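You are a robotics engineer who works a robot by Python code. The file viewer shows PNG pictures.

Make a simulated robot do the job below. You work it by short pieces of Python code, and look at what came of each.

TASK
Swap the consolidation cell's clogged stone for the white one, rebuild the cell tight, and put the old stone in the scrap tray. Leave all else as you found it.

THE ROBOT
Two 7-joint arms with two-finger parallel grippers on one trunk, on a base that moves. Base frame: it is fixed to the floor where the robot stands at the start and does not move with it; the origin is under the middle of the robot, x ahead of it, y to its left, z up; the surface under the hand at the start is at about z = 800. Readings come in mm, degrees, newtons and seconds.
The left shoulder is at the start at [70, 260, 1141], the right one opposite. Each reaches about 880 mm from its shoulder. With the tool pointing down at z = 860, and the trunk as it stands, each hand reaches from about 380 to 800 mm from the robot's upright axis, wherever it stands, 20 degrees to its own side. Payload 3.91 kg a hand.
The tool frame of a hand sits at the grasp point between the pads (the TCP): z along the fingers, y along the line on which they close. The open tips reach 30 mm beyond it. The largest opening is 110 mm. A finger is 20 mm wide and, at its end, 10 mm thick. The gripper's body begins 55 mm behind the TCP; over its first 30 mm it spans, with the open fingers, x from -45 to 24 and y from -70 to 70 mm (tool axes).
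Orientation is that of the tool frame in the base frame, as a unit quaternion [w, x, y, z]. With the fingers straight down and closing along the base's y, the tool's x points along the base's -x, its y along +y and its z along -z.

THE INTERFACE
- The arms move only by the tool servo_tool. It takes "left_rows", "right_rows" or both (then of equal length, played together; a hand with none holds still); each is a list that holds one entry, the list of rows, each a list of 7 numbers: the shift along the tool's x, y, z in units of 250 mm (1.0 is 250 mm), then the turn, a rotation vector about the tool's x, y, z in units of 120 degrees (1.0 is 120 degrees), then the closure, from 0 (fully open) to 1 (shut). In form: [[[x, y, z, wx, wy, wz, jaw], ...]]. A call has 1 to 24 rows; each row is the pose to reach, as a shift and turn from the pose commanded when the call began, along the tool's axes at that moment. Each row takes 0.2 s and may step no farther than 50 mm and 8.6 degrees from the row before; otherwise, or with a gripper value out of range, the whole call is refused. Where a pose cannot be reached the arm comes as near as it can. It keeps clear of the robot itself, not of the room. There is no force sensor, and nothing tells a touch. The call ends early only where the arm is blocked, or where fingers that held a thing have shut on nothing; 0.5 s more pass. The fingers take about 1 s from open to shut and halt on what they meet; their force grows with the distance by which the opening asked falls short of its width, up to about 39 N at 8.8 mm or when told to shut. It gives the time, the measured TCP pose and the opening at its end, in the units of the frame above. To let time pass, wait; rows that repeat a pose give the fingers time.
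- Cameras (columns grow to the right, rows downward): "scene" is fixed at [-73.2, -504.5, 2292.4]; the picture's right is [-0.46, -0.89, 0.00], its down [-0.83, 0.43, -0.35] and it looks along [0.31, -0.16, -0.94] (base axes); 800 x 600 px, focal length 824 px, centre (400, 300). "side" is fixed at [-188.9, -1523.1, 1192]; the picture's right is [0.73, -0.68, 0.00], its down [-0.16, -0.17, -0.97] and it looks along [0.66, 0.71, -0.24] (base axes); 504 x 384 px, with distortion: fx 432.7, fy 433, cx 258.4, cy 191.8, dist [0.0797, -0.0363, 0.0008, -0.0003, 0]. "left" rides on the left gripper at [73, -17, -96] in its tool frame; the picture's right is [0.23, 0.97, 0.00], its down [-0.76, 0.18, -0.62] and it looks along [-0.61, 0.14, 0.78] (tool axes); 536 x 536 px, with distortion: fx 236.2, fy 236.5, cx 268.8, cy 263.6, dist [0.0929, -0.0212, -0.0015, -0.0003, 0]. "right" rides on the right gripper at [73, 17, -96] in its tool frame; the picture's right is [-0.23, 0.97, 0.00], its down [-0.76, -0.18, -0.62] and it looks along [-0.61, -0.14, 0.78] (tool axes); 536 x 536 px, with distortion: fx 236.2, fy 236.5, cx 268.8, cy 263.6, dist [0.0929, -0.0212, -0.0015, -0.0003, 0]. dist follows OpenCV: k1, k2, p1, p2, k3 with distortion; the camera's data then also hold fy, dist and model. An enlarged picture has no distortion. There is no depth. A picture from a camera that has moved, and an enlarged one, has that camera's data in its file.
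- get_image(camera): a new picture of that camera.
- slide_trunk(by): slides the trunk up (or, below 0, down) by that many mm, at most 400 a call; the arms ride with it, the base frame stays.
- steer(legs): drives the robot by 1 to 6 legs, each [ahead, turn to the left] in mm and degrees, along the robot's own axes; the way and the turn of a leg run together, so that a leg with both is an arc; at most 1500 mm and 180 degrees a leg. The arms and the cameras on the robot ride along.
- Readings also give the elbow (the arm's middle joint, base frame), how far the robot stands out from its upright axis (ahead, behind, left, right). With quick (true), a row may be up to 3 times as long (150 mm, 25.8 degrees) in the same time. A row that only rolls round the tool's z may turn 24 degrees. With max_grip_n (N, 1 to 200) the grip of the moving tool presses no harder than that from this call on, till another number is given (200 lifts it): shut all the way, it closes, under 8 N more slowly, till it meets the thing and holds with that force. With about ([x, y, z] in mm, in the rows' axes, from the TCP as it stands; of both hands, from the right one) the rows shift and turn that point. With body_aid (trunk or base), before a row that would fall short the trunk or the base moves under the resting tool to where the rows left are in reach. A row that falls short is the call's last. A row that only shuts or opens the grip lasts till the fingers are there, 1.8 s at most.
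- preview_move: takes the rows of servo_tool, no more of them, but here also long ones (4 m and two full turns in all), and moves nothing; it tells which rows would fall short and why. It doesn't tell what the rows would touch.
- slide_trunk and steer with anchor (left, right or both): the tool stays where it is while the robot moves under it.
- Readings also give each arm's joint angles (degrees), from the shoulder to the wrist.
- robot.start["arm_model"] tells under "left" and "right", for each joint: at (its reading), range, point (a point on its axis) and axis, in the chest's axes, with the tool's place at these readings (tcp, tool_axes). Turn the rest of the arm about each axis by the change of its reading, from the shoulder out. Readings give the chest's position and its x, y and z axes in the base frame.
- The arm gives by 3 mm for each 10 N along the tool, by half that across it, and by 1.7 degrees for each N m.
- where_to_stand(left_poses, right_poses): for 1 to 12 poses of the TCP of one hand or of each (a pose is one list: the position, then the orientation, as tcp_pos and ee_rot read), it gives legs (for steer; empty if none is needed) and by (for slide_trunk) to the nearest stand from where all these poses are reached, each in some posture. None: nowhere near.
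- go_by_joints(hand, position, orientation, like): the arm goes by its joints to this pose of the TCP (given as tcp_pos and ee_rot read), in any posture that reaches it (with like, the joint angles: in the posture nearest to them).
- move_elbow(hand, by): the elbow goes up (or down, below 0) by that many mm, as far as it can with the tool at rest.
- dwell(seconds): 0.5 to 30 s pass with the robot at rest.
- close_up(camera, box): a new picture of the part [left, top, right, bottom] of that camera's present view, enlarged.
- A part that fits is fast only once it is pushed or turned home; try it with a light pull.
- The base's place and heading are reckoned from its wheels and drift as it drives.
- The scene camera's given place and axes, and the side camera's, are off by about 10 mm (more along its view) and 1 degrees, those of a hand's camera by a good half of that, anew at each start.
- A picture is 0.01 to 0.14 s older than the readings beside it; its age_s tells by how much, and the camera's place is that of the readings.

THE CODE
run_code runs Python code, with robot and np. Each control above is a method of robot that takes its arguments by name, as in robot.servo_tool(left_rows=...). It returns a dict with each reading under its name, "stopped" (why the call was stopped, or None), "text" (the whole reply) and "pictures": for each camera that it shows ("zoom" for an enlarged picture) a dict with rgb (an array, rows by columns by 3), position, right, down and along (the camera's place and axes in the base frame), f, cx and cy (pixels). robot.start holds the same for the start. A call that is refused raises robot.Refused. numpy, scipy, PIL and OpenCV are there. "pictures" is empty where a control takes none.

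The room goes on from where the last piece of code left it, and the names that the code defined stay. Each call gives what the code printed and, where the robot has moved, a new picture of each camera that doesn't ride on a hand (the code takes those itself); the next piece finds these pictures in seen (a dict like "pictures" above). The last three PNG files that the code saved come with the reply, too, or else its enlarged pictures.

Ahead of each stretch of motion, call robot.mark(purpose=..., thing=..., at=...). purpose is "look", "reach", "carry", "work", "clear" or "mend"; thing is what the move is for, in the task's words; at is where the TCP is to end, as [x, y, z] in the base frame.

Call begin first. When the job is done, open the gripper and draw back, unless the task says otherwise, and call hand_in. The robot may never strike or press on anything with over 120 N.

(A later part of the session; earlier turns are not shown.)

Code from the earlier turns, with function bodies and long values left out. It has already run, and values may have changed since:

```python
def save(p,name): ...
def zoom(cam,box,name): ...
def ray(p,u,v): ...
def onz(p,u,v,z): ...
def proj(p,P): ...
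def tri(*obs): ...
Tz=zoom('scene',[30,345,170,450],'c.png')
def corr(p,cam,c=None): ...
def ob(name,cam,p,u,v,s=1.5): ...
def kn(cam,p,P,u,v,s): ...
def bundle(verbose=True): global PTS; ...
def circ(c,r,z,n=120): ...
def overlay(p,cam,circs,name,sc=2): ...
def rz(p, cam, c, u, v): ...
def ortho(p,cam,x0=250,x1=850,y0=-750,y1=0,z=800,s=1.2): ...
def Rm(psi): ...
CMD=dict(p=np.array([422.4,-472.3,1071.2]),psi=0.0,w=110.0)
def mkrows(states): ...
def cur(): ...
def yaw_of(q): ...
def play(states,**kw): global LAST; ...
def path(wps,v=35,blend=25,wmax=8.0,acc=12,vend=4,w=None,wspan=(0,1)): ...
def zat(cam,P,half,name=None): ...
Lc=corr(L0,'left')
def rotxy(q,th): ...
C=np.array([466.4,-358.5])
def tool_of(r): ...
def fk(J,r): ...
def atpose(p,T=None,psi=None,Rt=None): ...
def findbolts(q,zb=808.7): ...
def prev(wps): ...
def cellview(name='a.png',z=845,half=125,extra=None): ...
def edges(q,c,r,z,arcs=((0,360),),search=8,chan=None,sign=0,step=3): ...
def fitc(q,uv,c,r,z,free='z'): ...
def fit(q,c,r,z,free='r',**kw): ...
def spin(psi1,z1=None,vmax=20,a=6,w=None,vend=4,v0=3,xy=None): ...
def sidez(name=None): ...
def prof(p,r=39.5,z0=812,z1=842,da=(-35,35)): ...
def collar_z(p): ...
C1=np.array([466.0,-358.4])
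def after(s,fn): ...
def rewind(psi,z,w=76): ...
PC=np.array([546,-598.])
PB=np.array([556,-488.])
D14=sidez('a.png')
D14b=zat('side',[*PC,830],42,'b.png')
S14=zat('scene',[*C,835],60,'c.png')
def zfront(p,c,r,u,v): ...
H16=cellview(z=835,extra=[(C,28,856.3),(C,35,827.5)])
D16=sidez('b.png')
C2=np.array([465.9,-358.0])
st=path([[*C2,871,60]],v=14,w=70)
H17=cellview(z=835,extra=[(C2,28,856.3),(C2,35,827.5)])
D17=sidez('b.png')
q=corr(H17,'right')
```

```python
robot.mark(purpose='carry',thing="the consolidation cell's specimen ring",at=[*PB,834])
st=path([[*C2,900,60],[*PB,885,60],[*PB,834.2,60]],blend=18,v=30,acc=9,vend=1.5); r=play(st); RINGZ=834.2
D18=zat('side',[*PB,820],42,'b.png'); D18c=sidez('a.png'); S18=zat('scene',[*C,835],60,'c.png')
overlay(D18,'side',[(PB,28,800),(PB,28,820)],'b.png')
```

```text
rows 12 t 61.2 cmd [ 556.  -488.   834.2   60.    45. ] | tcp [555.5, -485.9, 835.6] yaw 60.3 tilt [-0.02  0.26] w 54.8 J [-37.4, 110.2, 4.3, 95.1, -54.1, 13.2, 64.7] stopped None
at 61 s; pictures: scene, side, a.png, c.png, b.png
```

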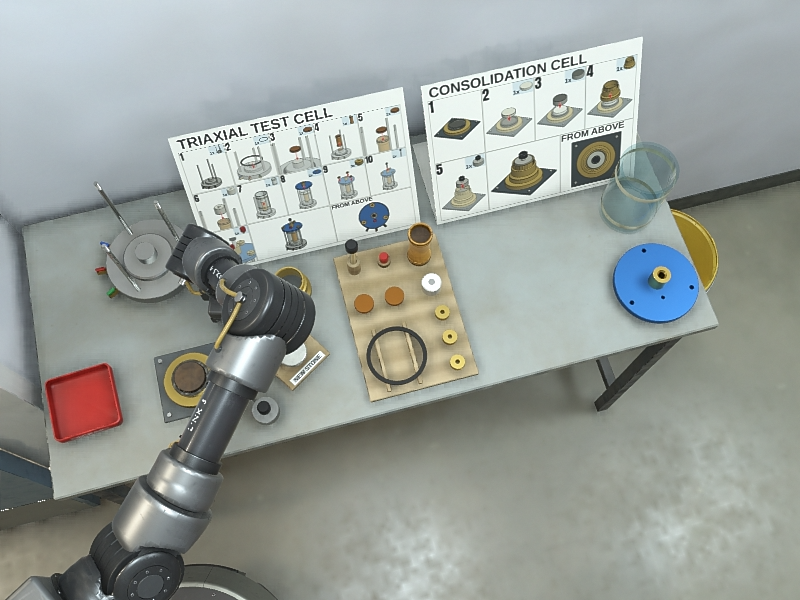

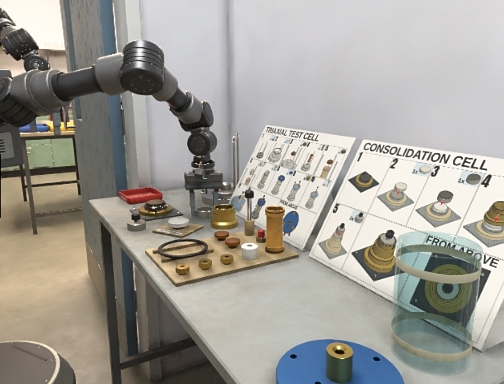

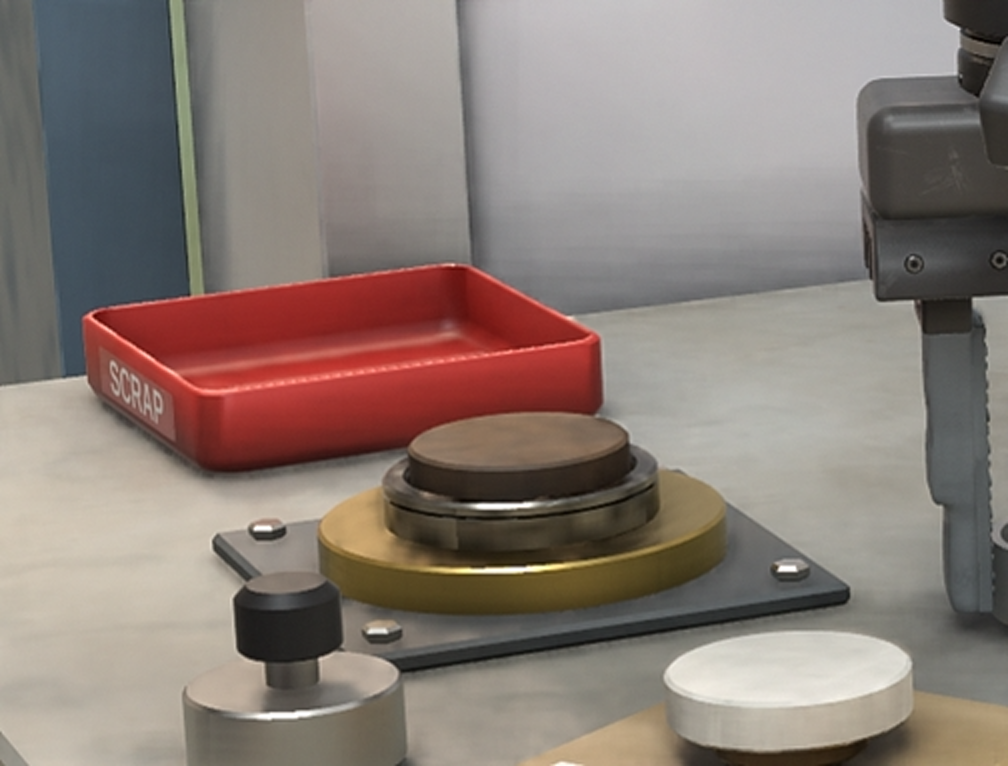

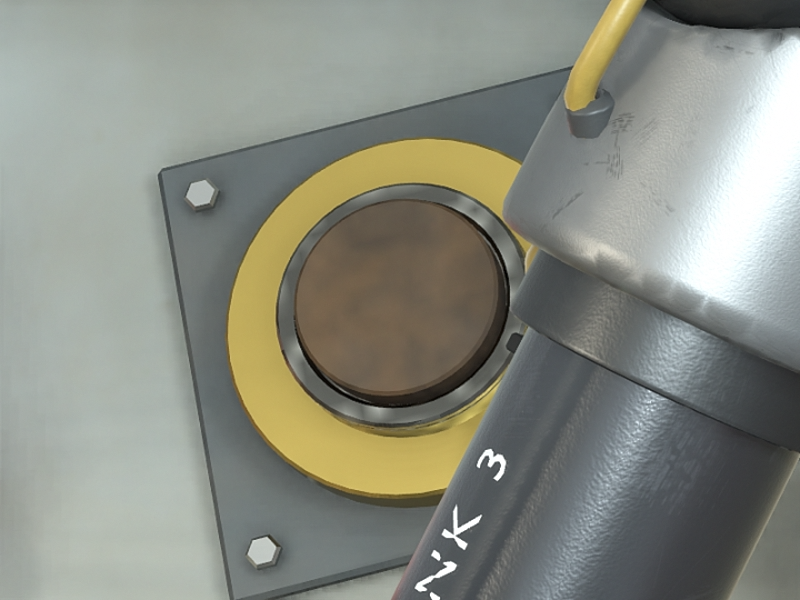

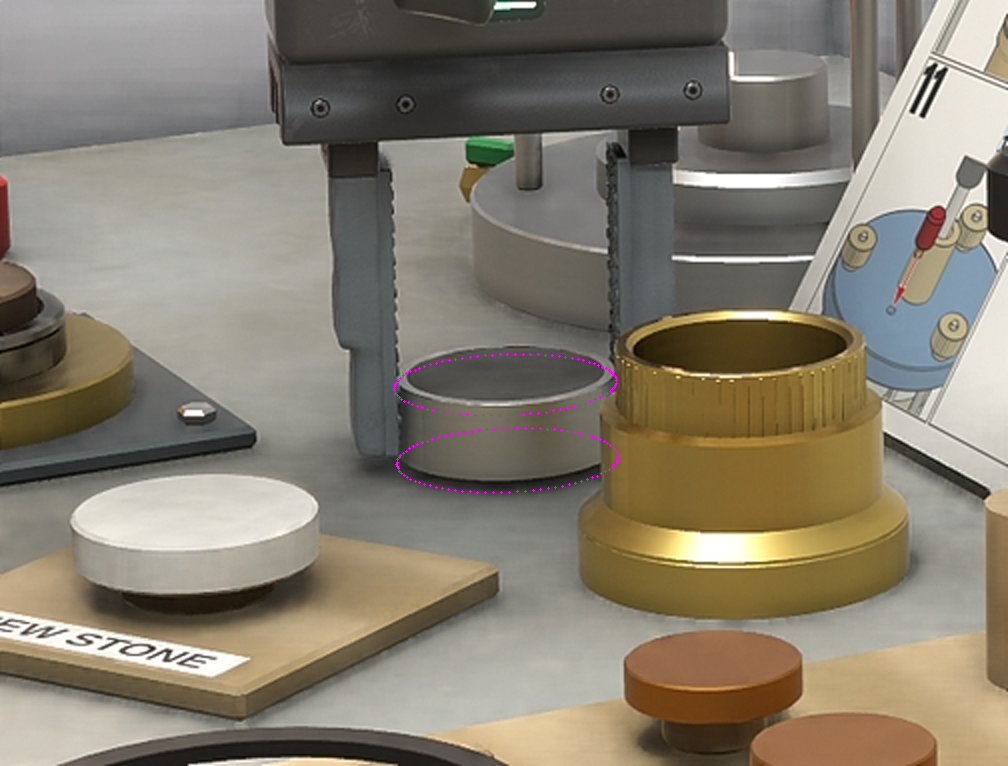

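```python
RINGZ=832.2
r=play([np.r_[PB,RINGZ,60,45],np.r_[PB,RINGZ,60,74]])
H19=atpose(zat('right',[*PB,810],125)); D19=zat('side',[*PB,820],42); overlay(D19,'side',[(PB,28,800),(PB,28,820)],'c.png')
robot.mark(purpose='reach',thing="the clogged stone",at=[*C2,860])
r=play(path([[*PB,890,60],[*C2,895,60],[*C2,872,60]],blend=25,v=35,acc=12))
H20=cellview(z=825,extra=[(C2,28,836.3),(C2,35,827.5)]); D20=sidez('b.png')
q=corr(H20,'right')
print('base',fit(q,C,51.5,816,arcs=((140,340),(20,100)),chan=[1,.5,-1.5],sign=-1,search=12))
```

```text
rows 2 t 61.9 cmd [ 556.  -488.   832.2   60.    74. ] | tcp [555.4, -485.7, 832.9] yaw 60.3 tilt [-0.02  0.26] w 73.9 J [-37.8, 110.1, 4.4, 95.1, -53.8, 13.0, 64.8] stopped None
rows 10 t 64.4 cmd [ 465.9 -358.   872.    60.    74. ] | tcp [466.0, -355.9, 874.0] yaw 60.3 tilt [-0.06  0.1 ] w 73.9 J [-29.5, 112.9, 8.2, 129.5, -59.7, 1.6, 95.3] stopped None
bolt offsets {'Bfl': array([-2.18, -1.4 ])}
base (array([ 465.06, -359.5 ,   51.56]), 0.06, 92)
at 64 s; pictures: scene, side, c.png, a.png, b.png
```

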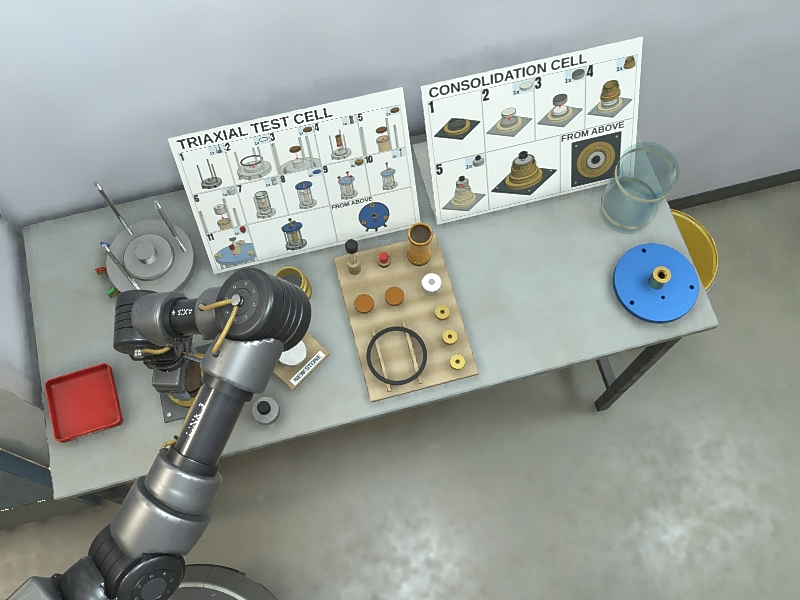

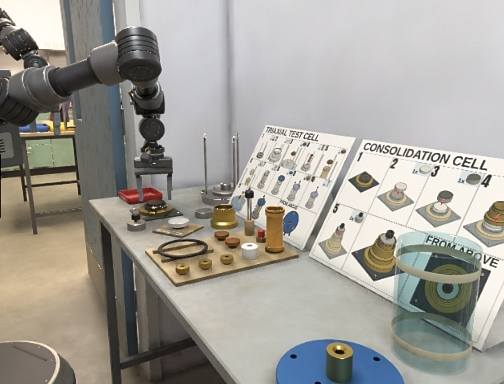

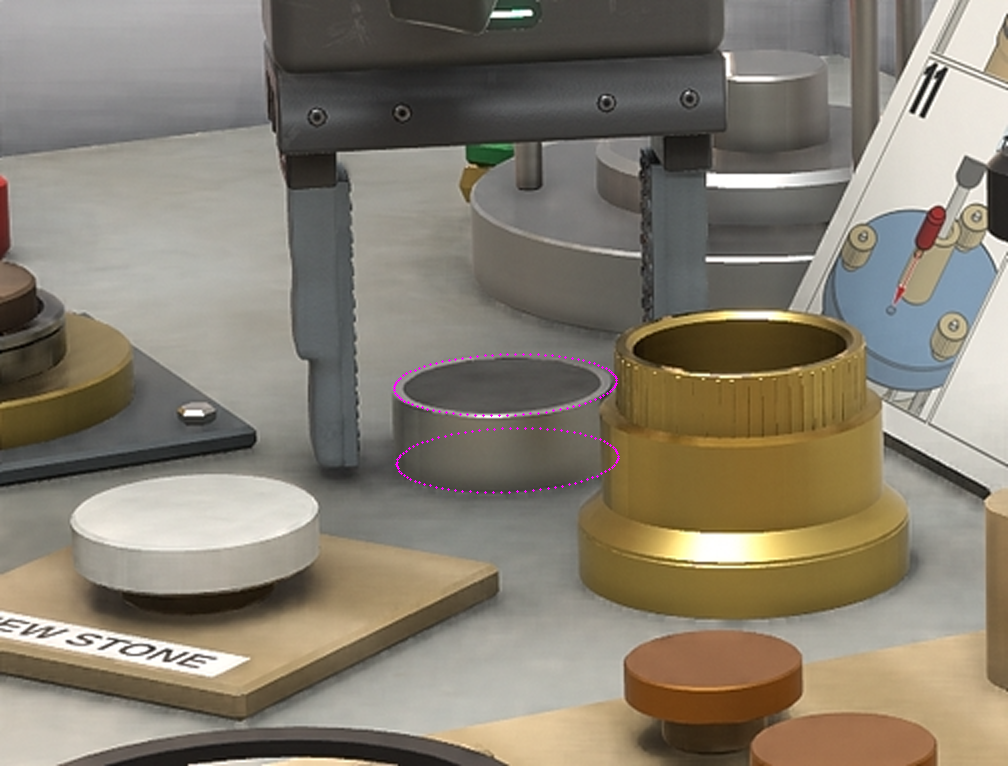

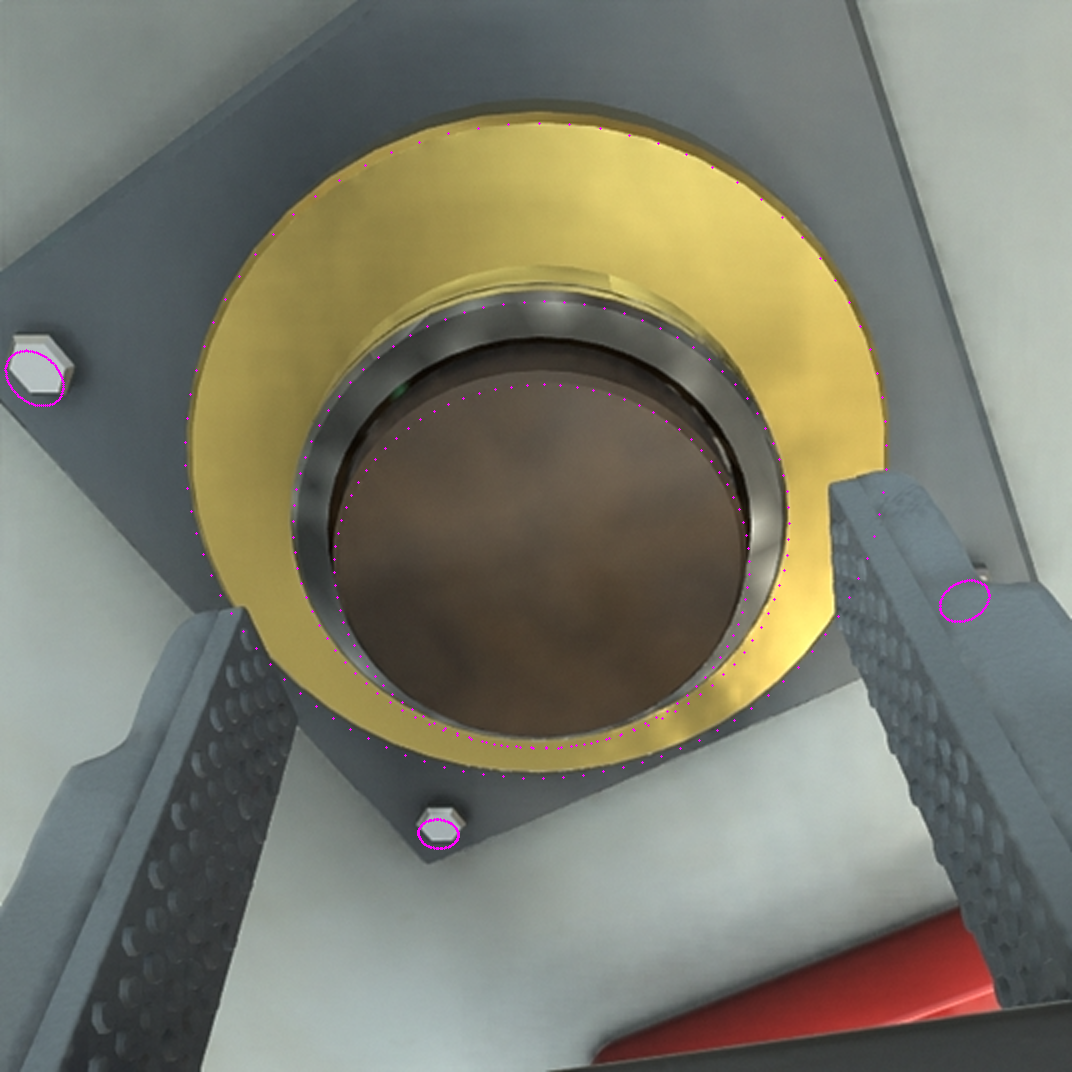

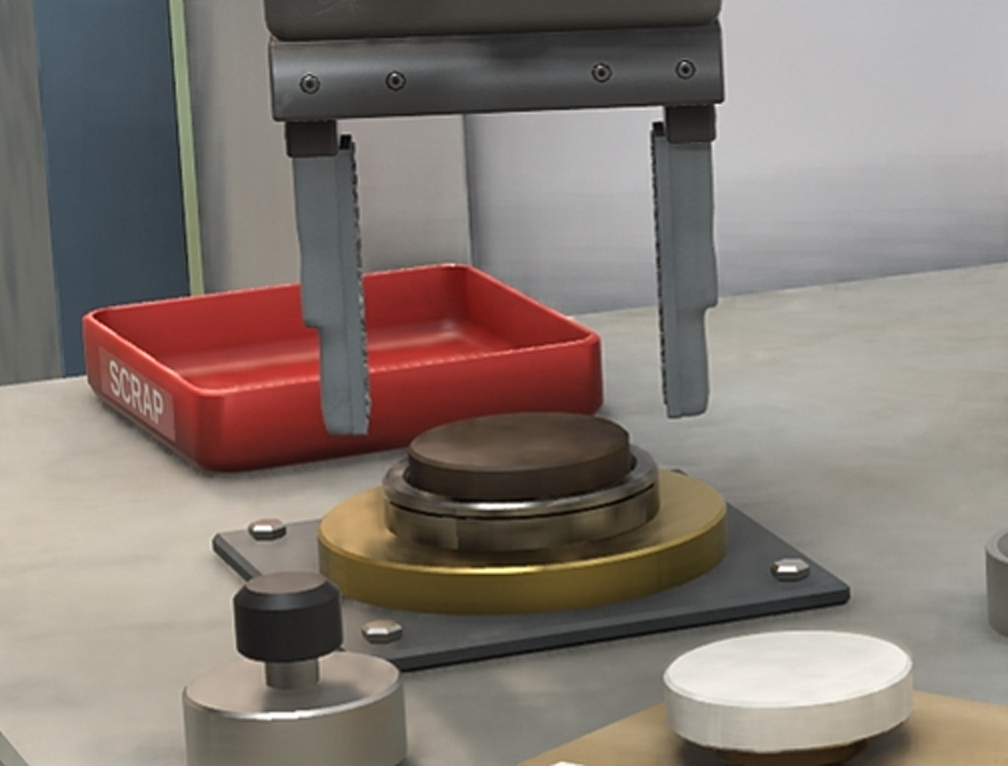

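```python
def basefit(qraw,arcs=None,search=14):
    q=corr(qraw,'right'); d=q['position'][:2]-C; a=np.degrees(np.arctan2(d[1],d[0]))
    arcs=arcs or ((a-85,a+100),)
    uv=edges(q,C,51.8,816,arcs=arcs,chan=[1,.5,-1.5],sign=-1,search=search,step=2)
    return fitc(q,uv,C,51.85,816,'z')
print(basefit(H16),basefit(H17),basefit(H20))
print('tips',rz(D20,'side',C-[4.9,7],173.5,217.5),rz(D20,'side',C-[4.9,7],344,208.5),rz(D17,'side',C-[4.9,8.7],194,222.5))
C3=np.array([465.6,-358.9])
st=path([[*C3,859.0,60]],v=7,w=64,vend=2,wspan=(0,0.6)); st.append(np.r_[st[-1][:4],45]); r=play(st)
H21=cellview(z=825,extra=[(C3,28,836.3),(C3,35,827.5)]); D21=sidez('b.png'); print(basefit(H21))
```

```text
(array([ 465.64, -357.26,  815.9 ]), 0.04, 93) (array([ 465.76, -357.14,  816.85]), 0.04, 93) (array([ 465.34, -359.22,  814.83]), 0.04, 92)
tips (41.5, 843.3) (43.9, 842.8) (32.4, 840.3)
rows 4 t 65.9 cmd [ 465.6 -358.9  859.    60.    45. ] | tcp [466.0, -358.2, 859.2] yaw 60.3 tilt [-0.02  0.26] w 54.8 J [-31.9, 112.3, 8.2, 128.8, -58.5, -0.2, 94.4] stopped None
bolt offsets {'Bnl': array([-0.47, -0.01]), 'Bfl': array([-1.81, -0.68])}
(array([ 465.9 , -358.27,  814.9 ]), 0.05, 93)
at 66 s; pictures: scene, side, a.png, b.png
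```

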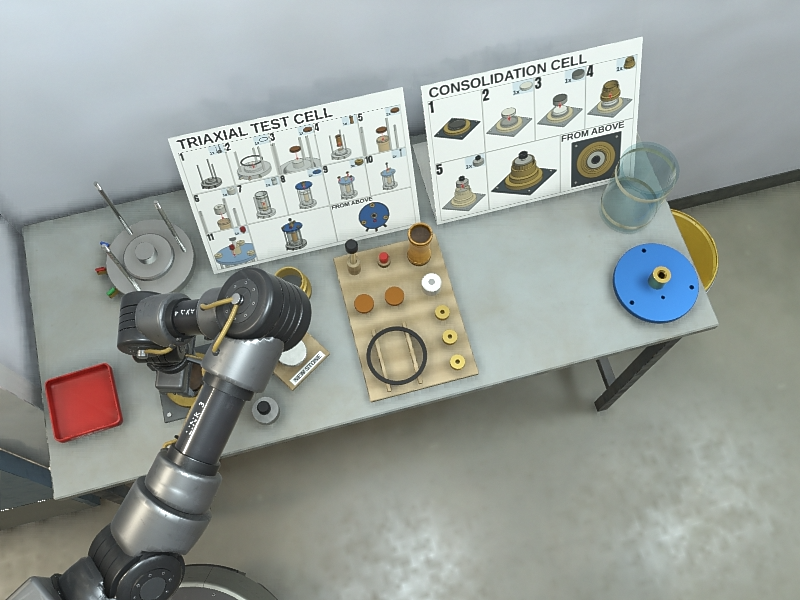

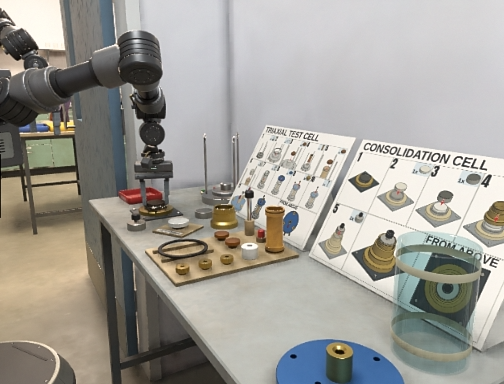

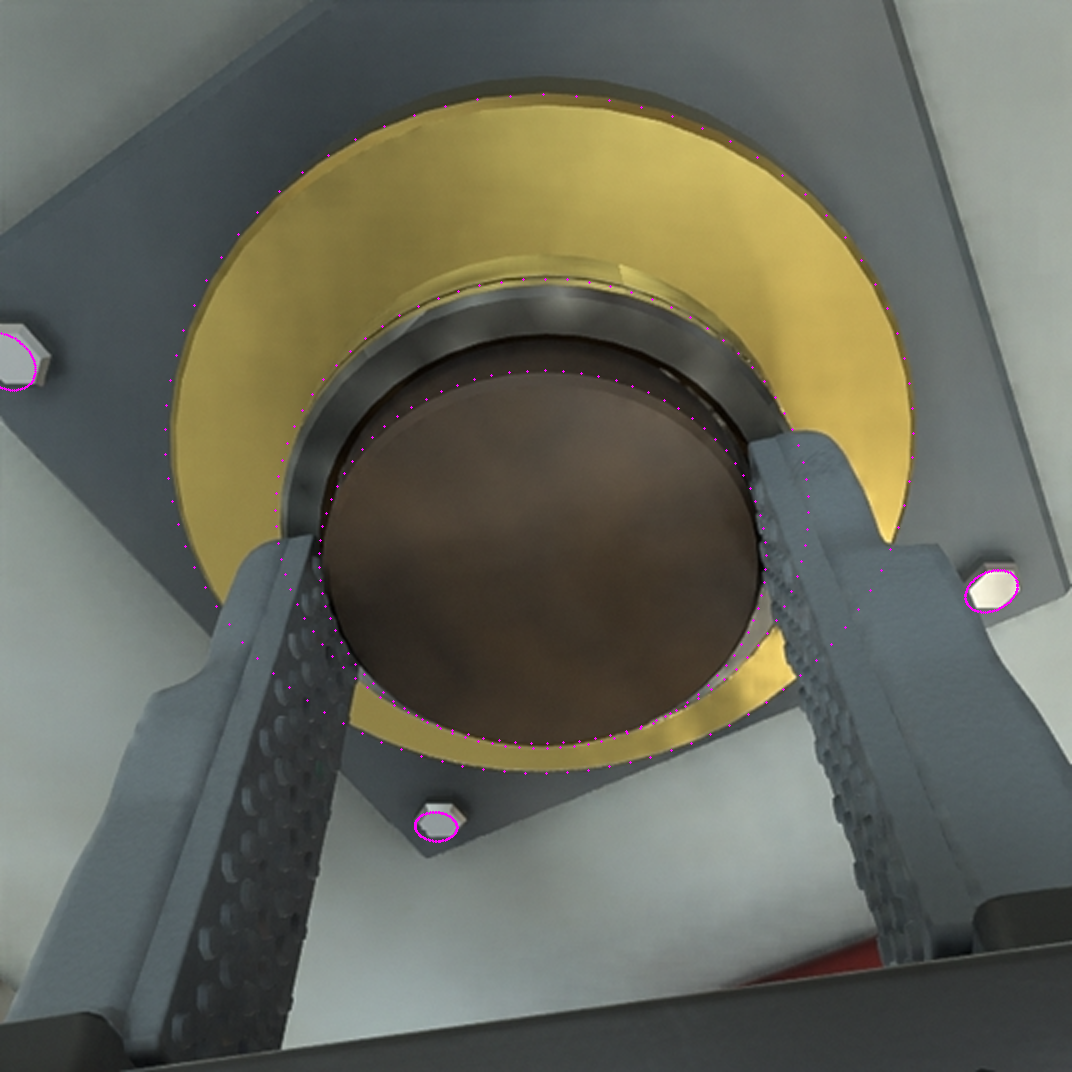

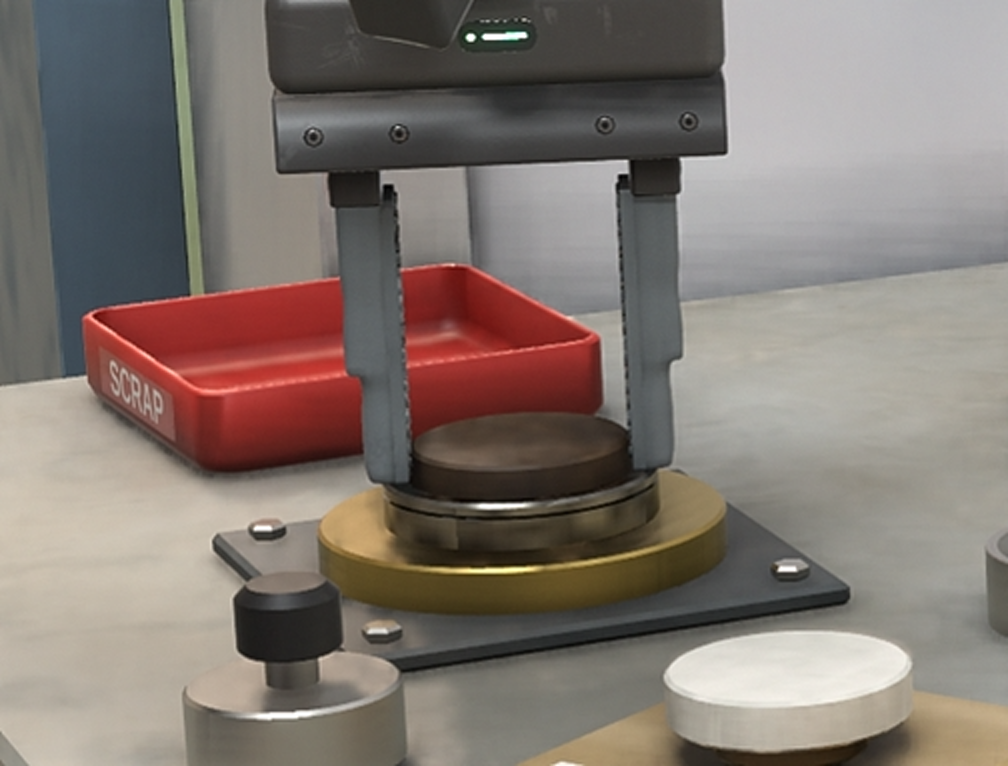

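```python
W1=zoom('scene',[0,300,200,450],'a.png'); W2=zoom('side',[60,60,220,220],'b.png')
print('tray rim near-left',tri((corr(Tz,'scene'),148,543),(corr(D20,'side'),43,158)),'near-right',tri((corr(Tz,'scene'),510,437),(corr(D20,'side'),102,196)),'far-right',tri((corr(Tz,'scene'),437,107),(corr(D20,'side'),298,167)))
L1=robot.get_image(camera='left')['pictures']['left']; save(L1,'c.png')
print([onz(corr(Tz,'scene'),u,v,z)[:2] for u,v in [(0,210),(63,252),(0,335),(75,378)] for z in (800,600)])
print([onz(Lc,u,v,z)[:2] for u,v in [(203.4,319),(246.5,156)] for z in (0,800,900)])
```

```text
tray rim near-left (array([472.97, -99.28, 822.53]), [0.9, 0.9]) near-right (array([ 452.07, -212.65,  824.32]), [0.0, 0.0]) far-right (array([ 565.05, -230.87,  825.18]), [0.2, 0.2])
[array([609.06, -87.13]), array([699.45, -30.89]), array([ 585.97, -100.72]), array([673.28, -46.29]), array([569.01, -73.55]), array([654.06, -15.5 ]), array([544.15, -90.38]), array([625.88, -34.57])]
[array([1752.37, -203.02]), array([699.28, -92.47]), array([567.65, -78.66]), array([552.65, -76.42]), array([338.05, -54.35]), array([311.23, -51.6 ])]
at 66 s; pictures: a.png, b.png, c.png
```

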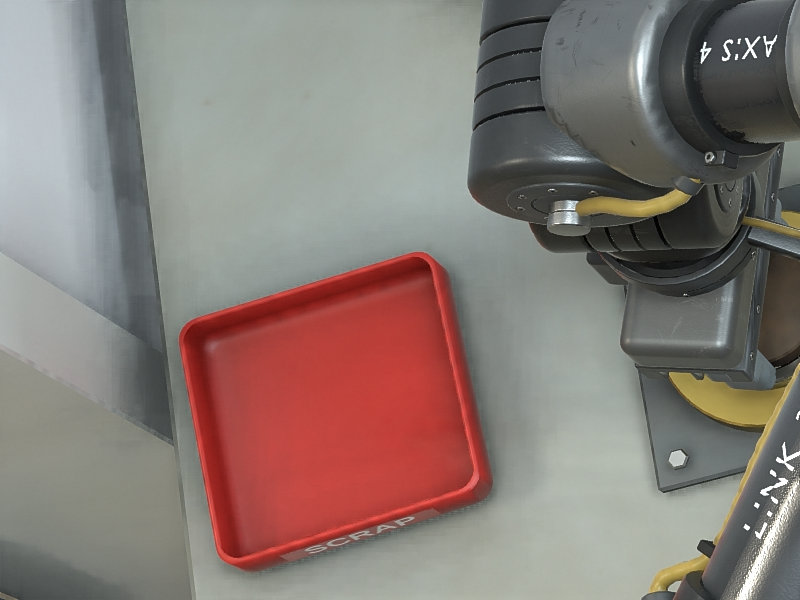

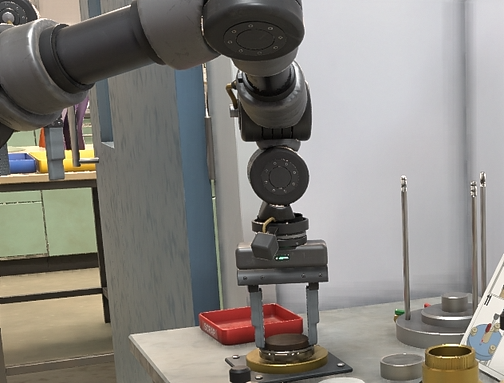

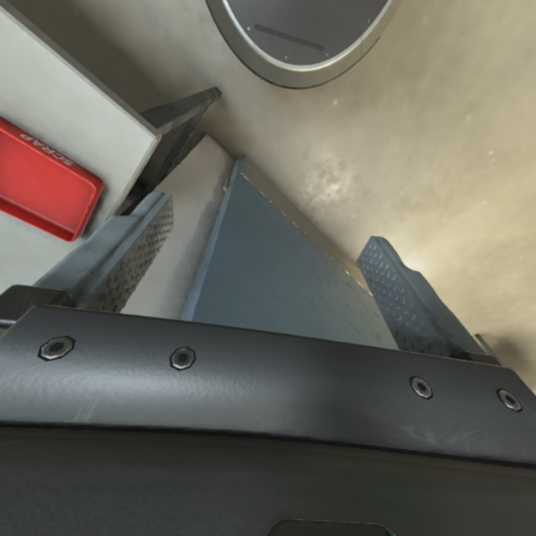

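```python
PT=np.array([515,-170.])
t=prev([[*C3,892,60],[*PT,892,40],[*PT,837,40]]); print(t); assert 'every row' in t
robot.mark(purpose='carry',thing="the clogged stone",at=[*PT,838])
st=path([[*C3,893,60],[*PT,890,40],[*PT,838,40]],blend=18,v=32,acc=9,vend=1.5); r=play(st)
H22=zat('right',[*PT,810],135,'a.png'); D22=sidez('b.png'); S22=zat('scene',[*C,835],60,'c.png')
overlay(D22,'side',[(PT,28,815)],'b.png')
```

```text
every row is in reach
rows 13 t 68.9 cmd [ 515. -170.  838.   40.   45.] | tcp [513.1, -168.5, 839.1] yaw 40.2 tilt [-0.19  0.18] w 54.6 J [-62.1, 142.6, 34.7, 122.5, -47.2, 0.6, 142.2] stopped None
at 69 s; pictures: scene, side, a.png, c.png, b.png
```

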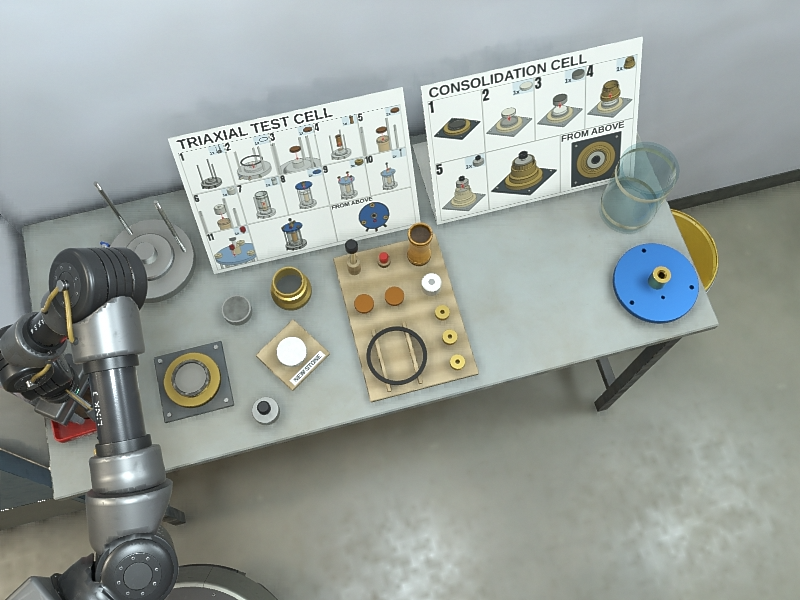

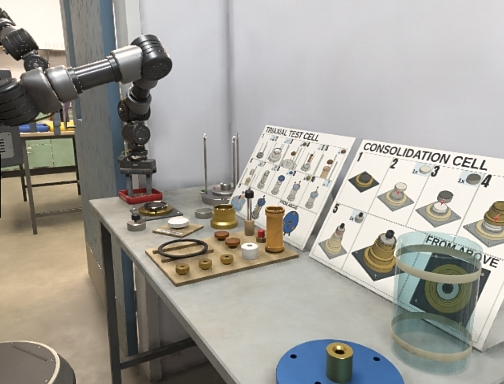

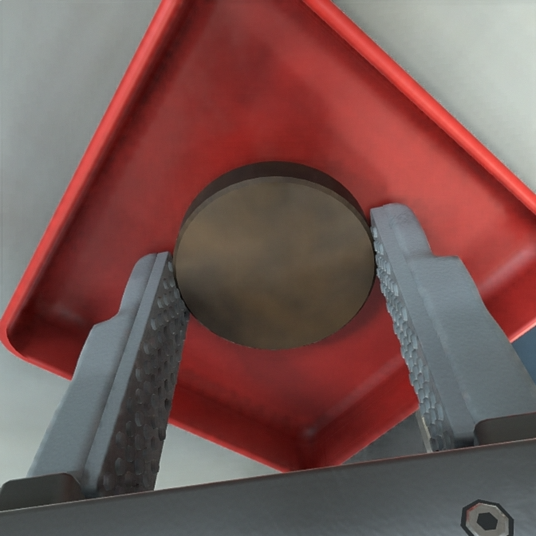

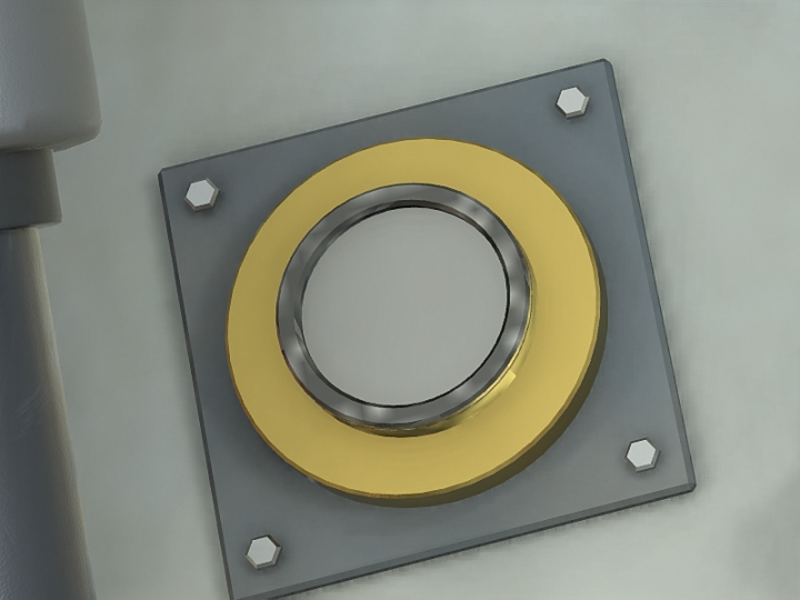

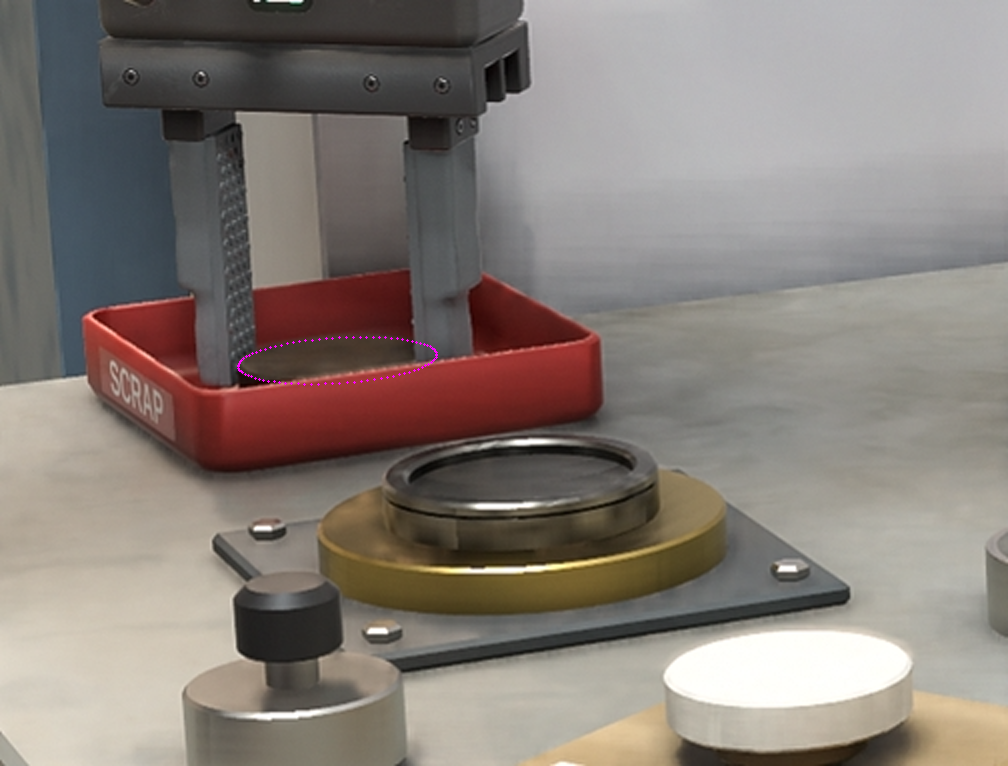

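```python
NS=PTS['stone'][:2].copy()
S23=zat('scene',[*NS,828],60); fs=fit(corr(S23,'scene'),NS,27.8,827.5,arcs=((-70,70),),chan=[0,0,1],sign=-1,free='n'); print('scene',fs)
NS=np.array([426.2,-544.4])
r=play([np.r_[PT,838,40,72]])
H23=zat('right',[*PT,810],135,'c.png')
robot.mark(purpose='reach',thing="the white stone",at=[*NS,852])
r=play(path([[*PT,892,40],[*NS,892,60],[*NS,866,60]],blend=22,v=42,acc=13,w=74))
H24=atpose(zat('right',[*NS,822],110)); overlay(H24,'right',[(NS,28,828)],'a.png')
D24=zat('side',[*NS,835],42); overlay(D24,'side',[(NS,28,828),(NS,28,816)],'b.png')
q=corr(H24,'right'); print(fit(q,NS,27.8,827.5,arcs=((-20,140),),chan=[0,0,1],sign=-1,free='z',search=12))
```

```text
scene (array([ 427.09, -544.73,  827.5 ]), 0.06, 47)
rows 1 t 69.4 cmd [ 515. -170.  838.   40.   72.] | tcp [513.2, -168.6, 838.9] yaw 40.2 tilt [-0.19  0.18] w 71.5 J [-62.2, 142.6, 34.6, 122.4, -47.2, 0.6, 142.1] stopped None
rows 15 t 73.0 cmd [ 426.2 -544.4  866.    60.    74. ] | tcp [426.8, -542.5, 865.1] yaw 60.3 tilt [-0.19  0.55] w 74.5 J [18.3, 113.8, -53.4, 112.1, -51.2, 9.9, 58.5] stopped None
(array([ 427.46, -545.5 ,  826.09]), 0.08, 54)
at 73 s; pictures: scene, side, c.png, a.png, b.png
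```

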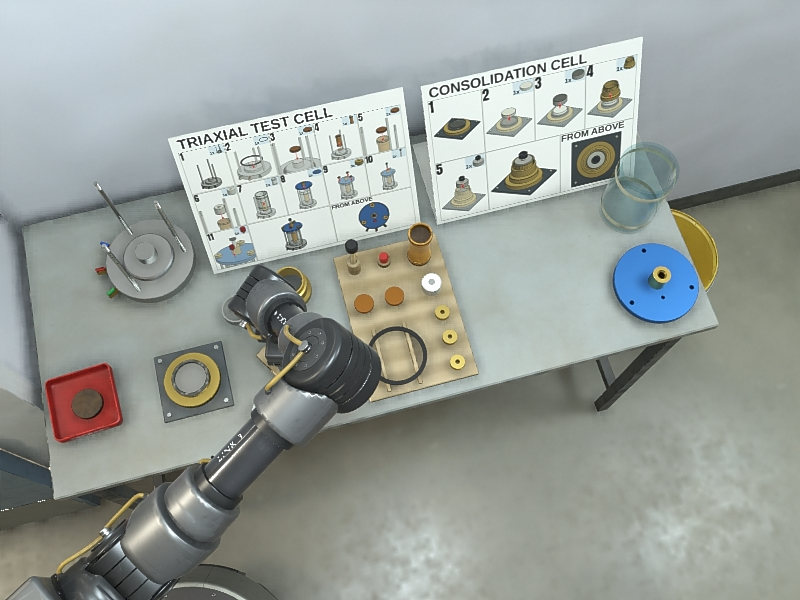

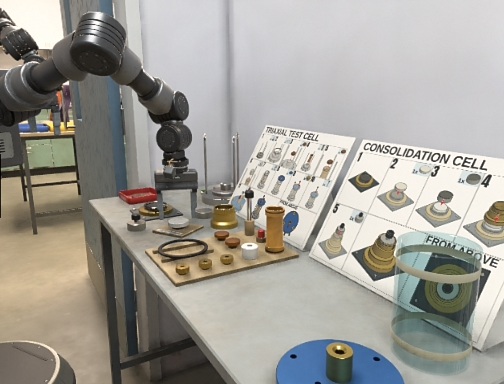

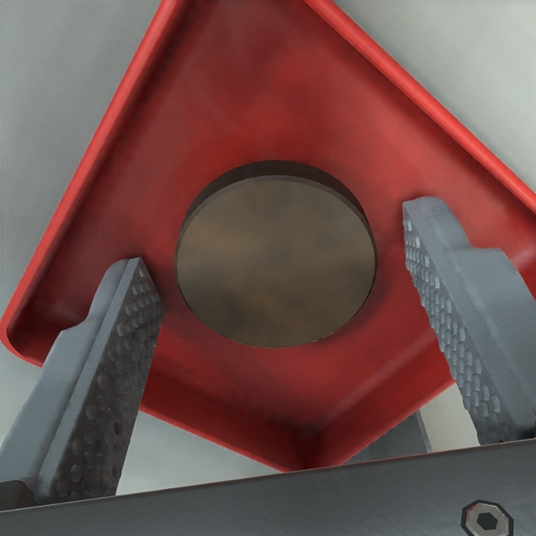

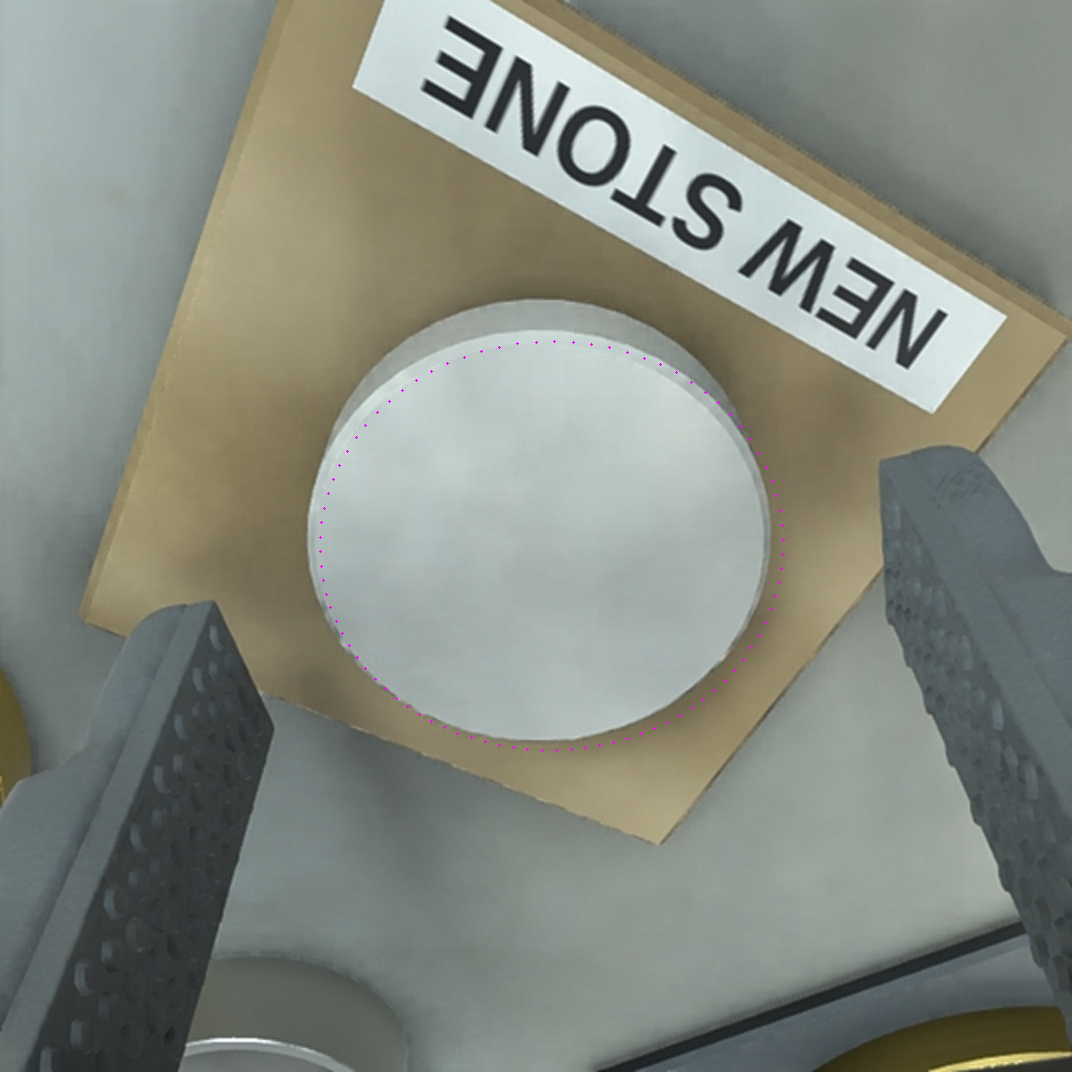

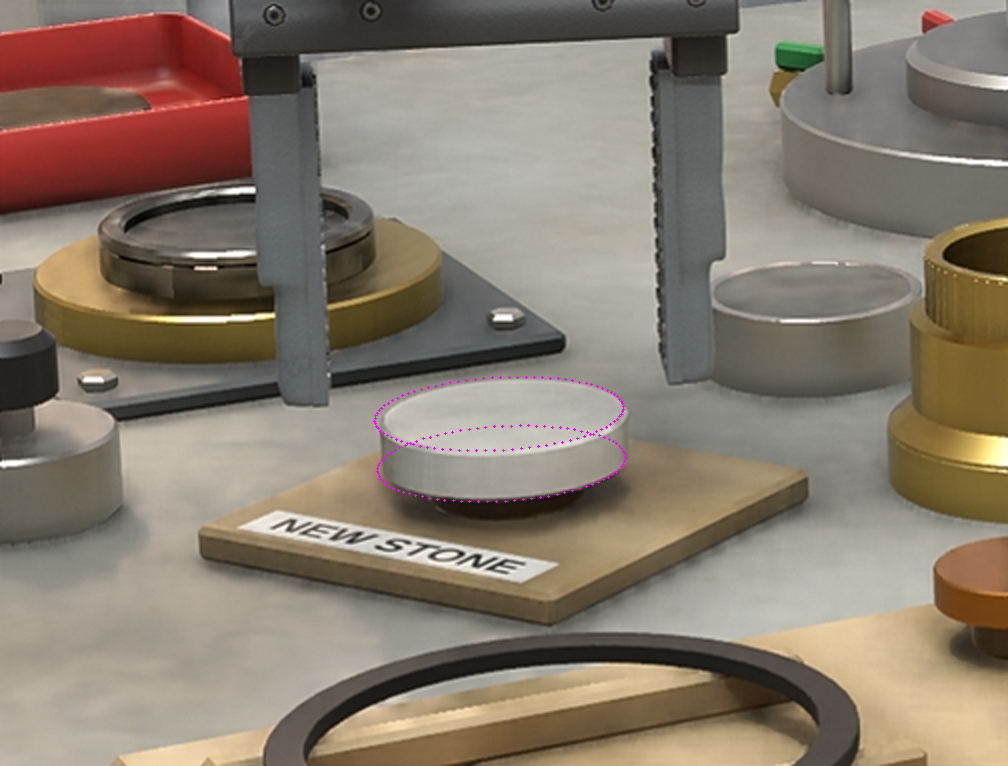

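```python
N1=np.array([427.1,-545.3])
st=path([[*N1,851.7,60]],v=7,w=66,vend=2,wspan=(0,0.6)); st.append(np.r_[st[-1][:4],45]); r=play(st)
H25=atpose(zat('right',[*N1,822],110)); overlay(H25,'right',[(N1,28,827)],'a.png')
D25=zat('side',[*NS,835],42); overlay(D25,'side',[],'b.png')
q=corr(H25,'right'); print(fit(q,N1,27.8,827.5,arcs=((0,120),),chan=[0,0,1],sign=-1,free='n',search=12))
```

```text
rows 4 t 75.2 cmd [ 427.1 -545.3  851.7   60.    45. ] | tcp [426.5, -544.2, 850.3] yaw 60.2 tilt [0.24 0.27] w 54.6 J [18.2, 112.5, -55.2, 111.3, -49.6, 8.3, 57.9] stopped None
(array([ 427.53, -545.07,  827.5 ]), 0.04, 40)
at 75 s; pictures: scene, side, a.png, b.png
```

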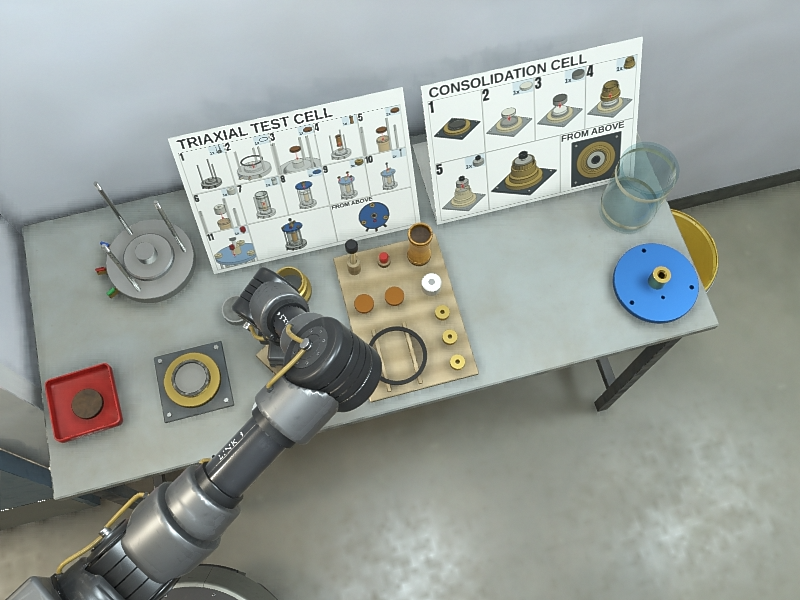

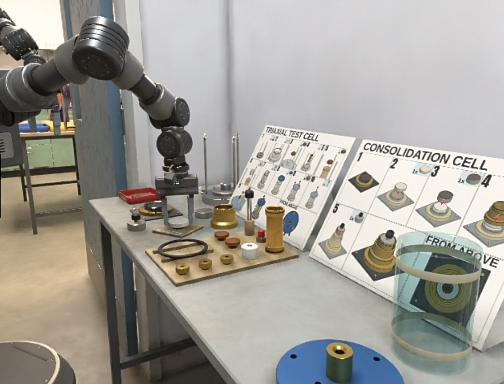

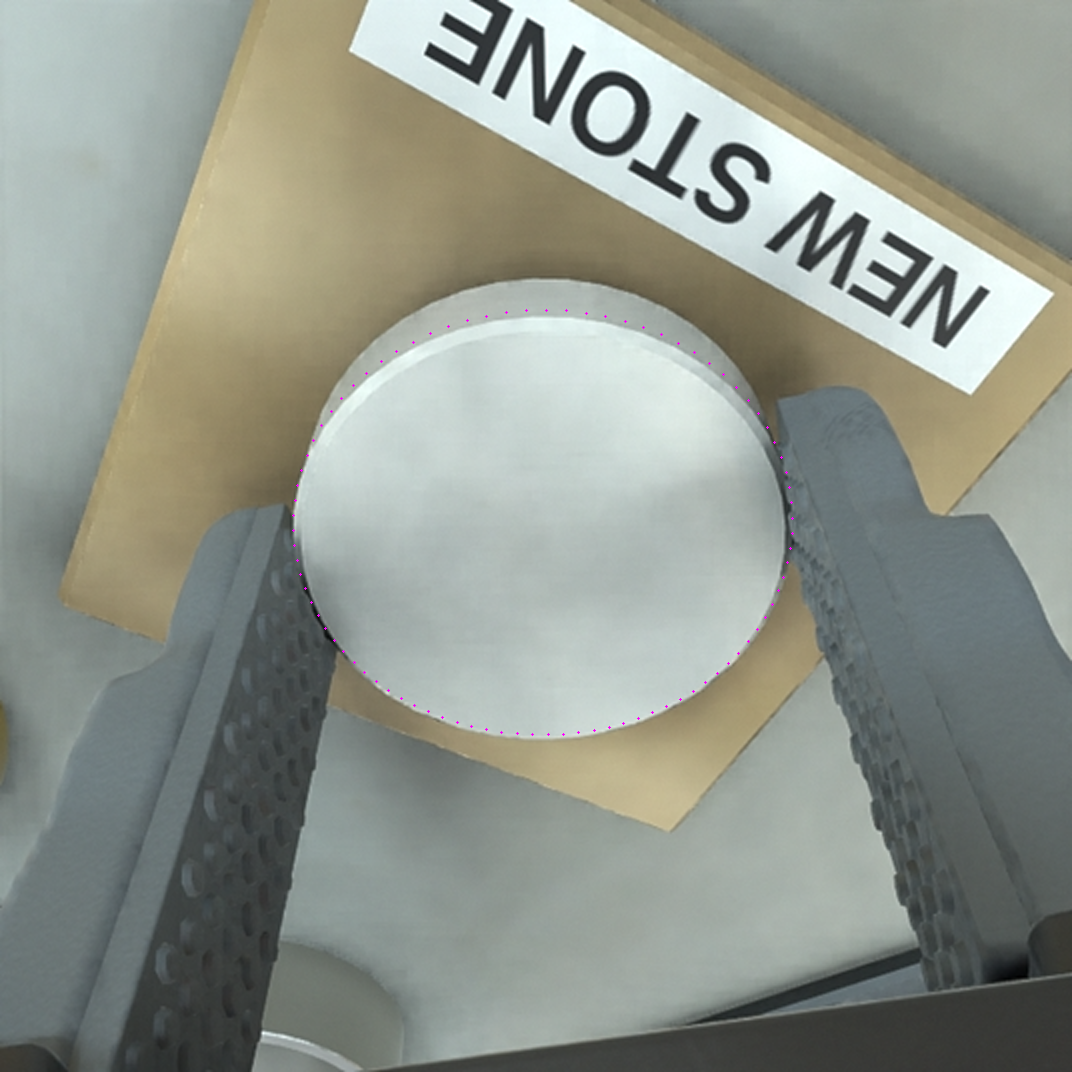

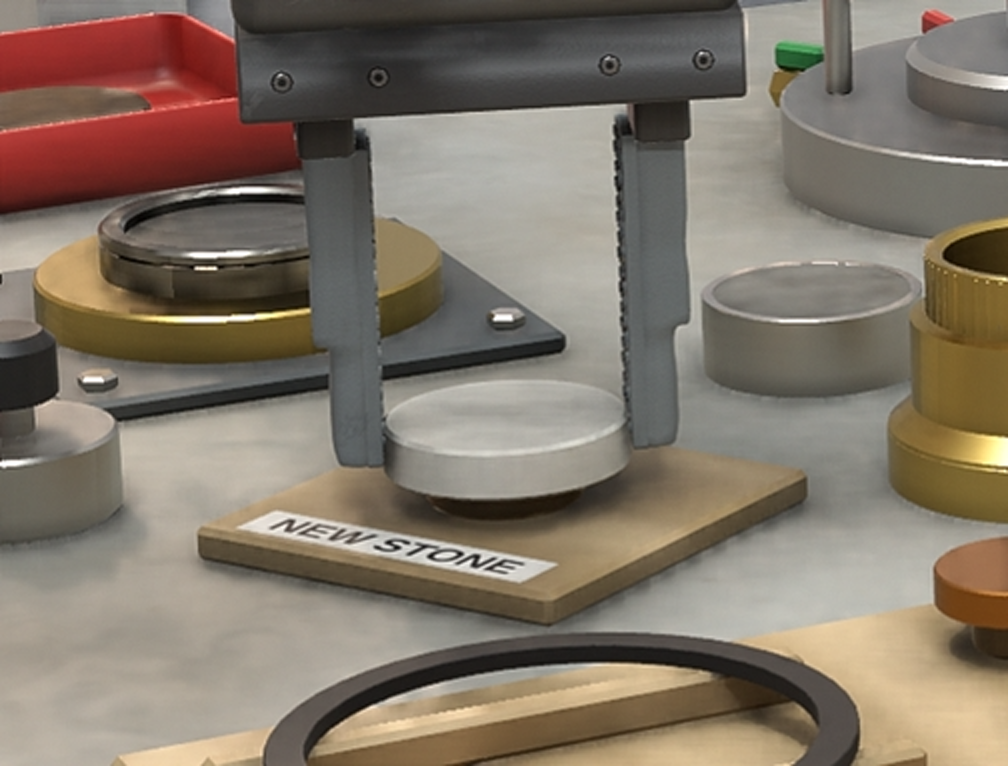

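```python
robot.mark(purpose='carry',thing="the white stone",at=[*C3,859])
C4=np.array([465.6,-358.8])
r=play(path([[*N1,890,60],[*C4,890,60],[*C4,867,60]],blend=18,v=32,acc=9,vend=2))
def stonefit(qraw):
    q=corr(qraw,'right'); z=CMD['p'][2]-24.3
    uv=np.r_[edges(q,CMD['p'][:2],27.8,z+0.5,arcs=((10,110),),chan=[0,0,1],sign=-1,search=7),edges(q,CMD['p'][:2]+.3,28,z,arcs=((200,280),),chan=[1,1,1],sign=-1,search=6)]
    s=fitc(q,uv,CMD['p'][:2],27.9,z,'z'); return s[0]-CMD['p'],s[1:]
H26=cellview(z=825,extra=[(C4,28,842.7)]); D26=sidez('b.png'); print(basefit(H26),stonefit(H26))
```

```text
rows 12 t 78.0 cmd [ 465.6 -358.8  867.    60.    45. ] | tcp [464.9, -359.0, 867.7] yaw 60.2 tilt [0.18 0.37] w 54.5 J [-29.7, 111.6, 8.1, 129.5, -60.0, 0.6, 94.6] stopped None
bolt offsets {'Bnl': array([ 0.12, -0.17]), 'Bfl': array([-1.14, -1.18])}
(array([ 466.63, -358.57,  815.13]), 0.05, 93) (array([  0.12,   0.22, -24.17]), (0.04, 61))
at 78 s; pictures: scene, side, a.png, b.png
```

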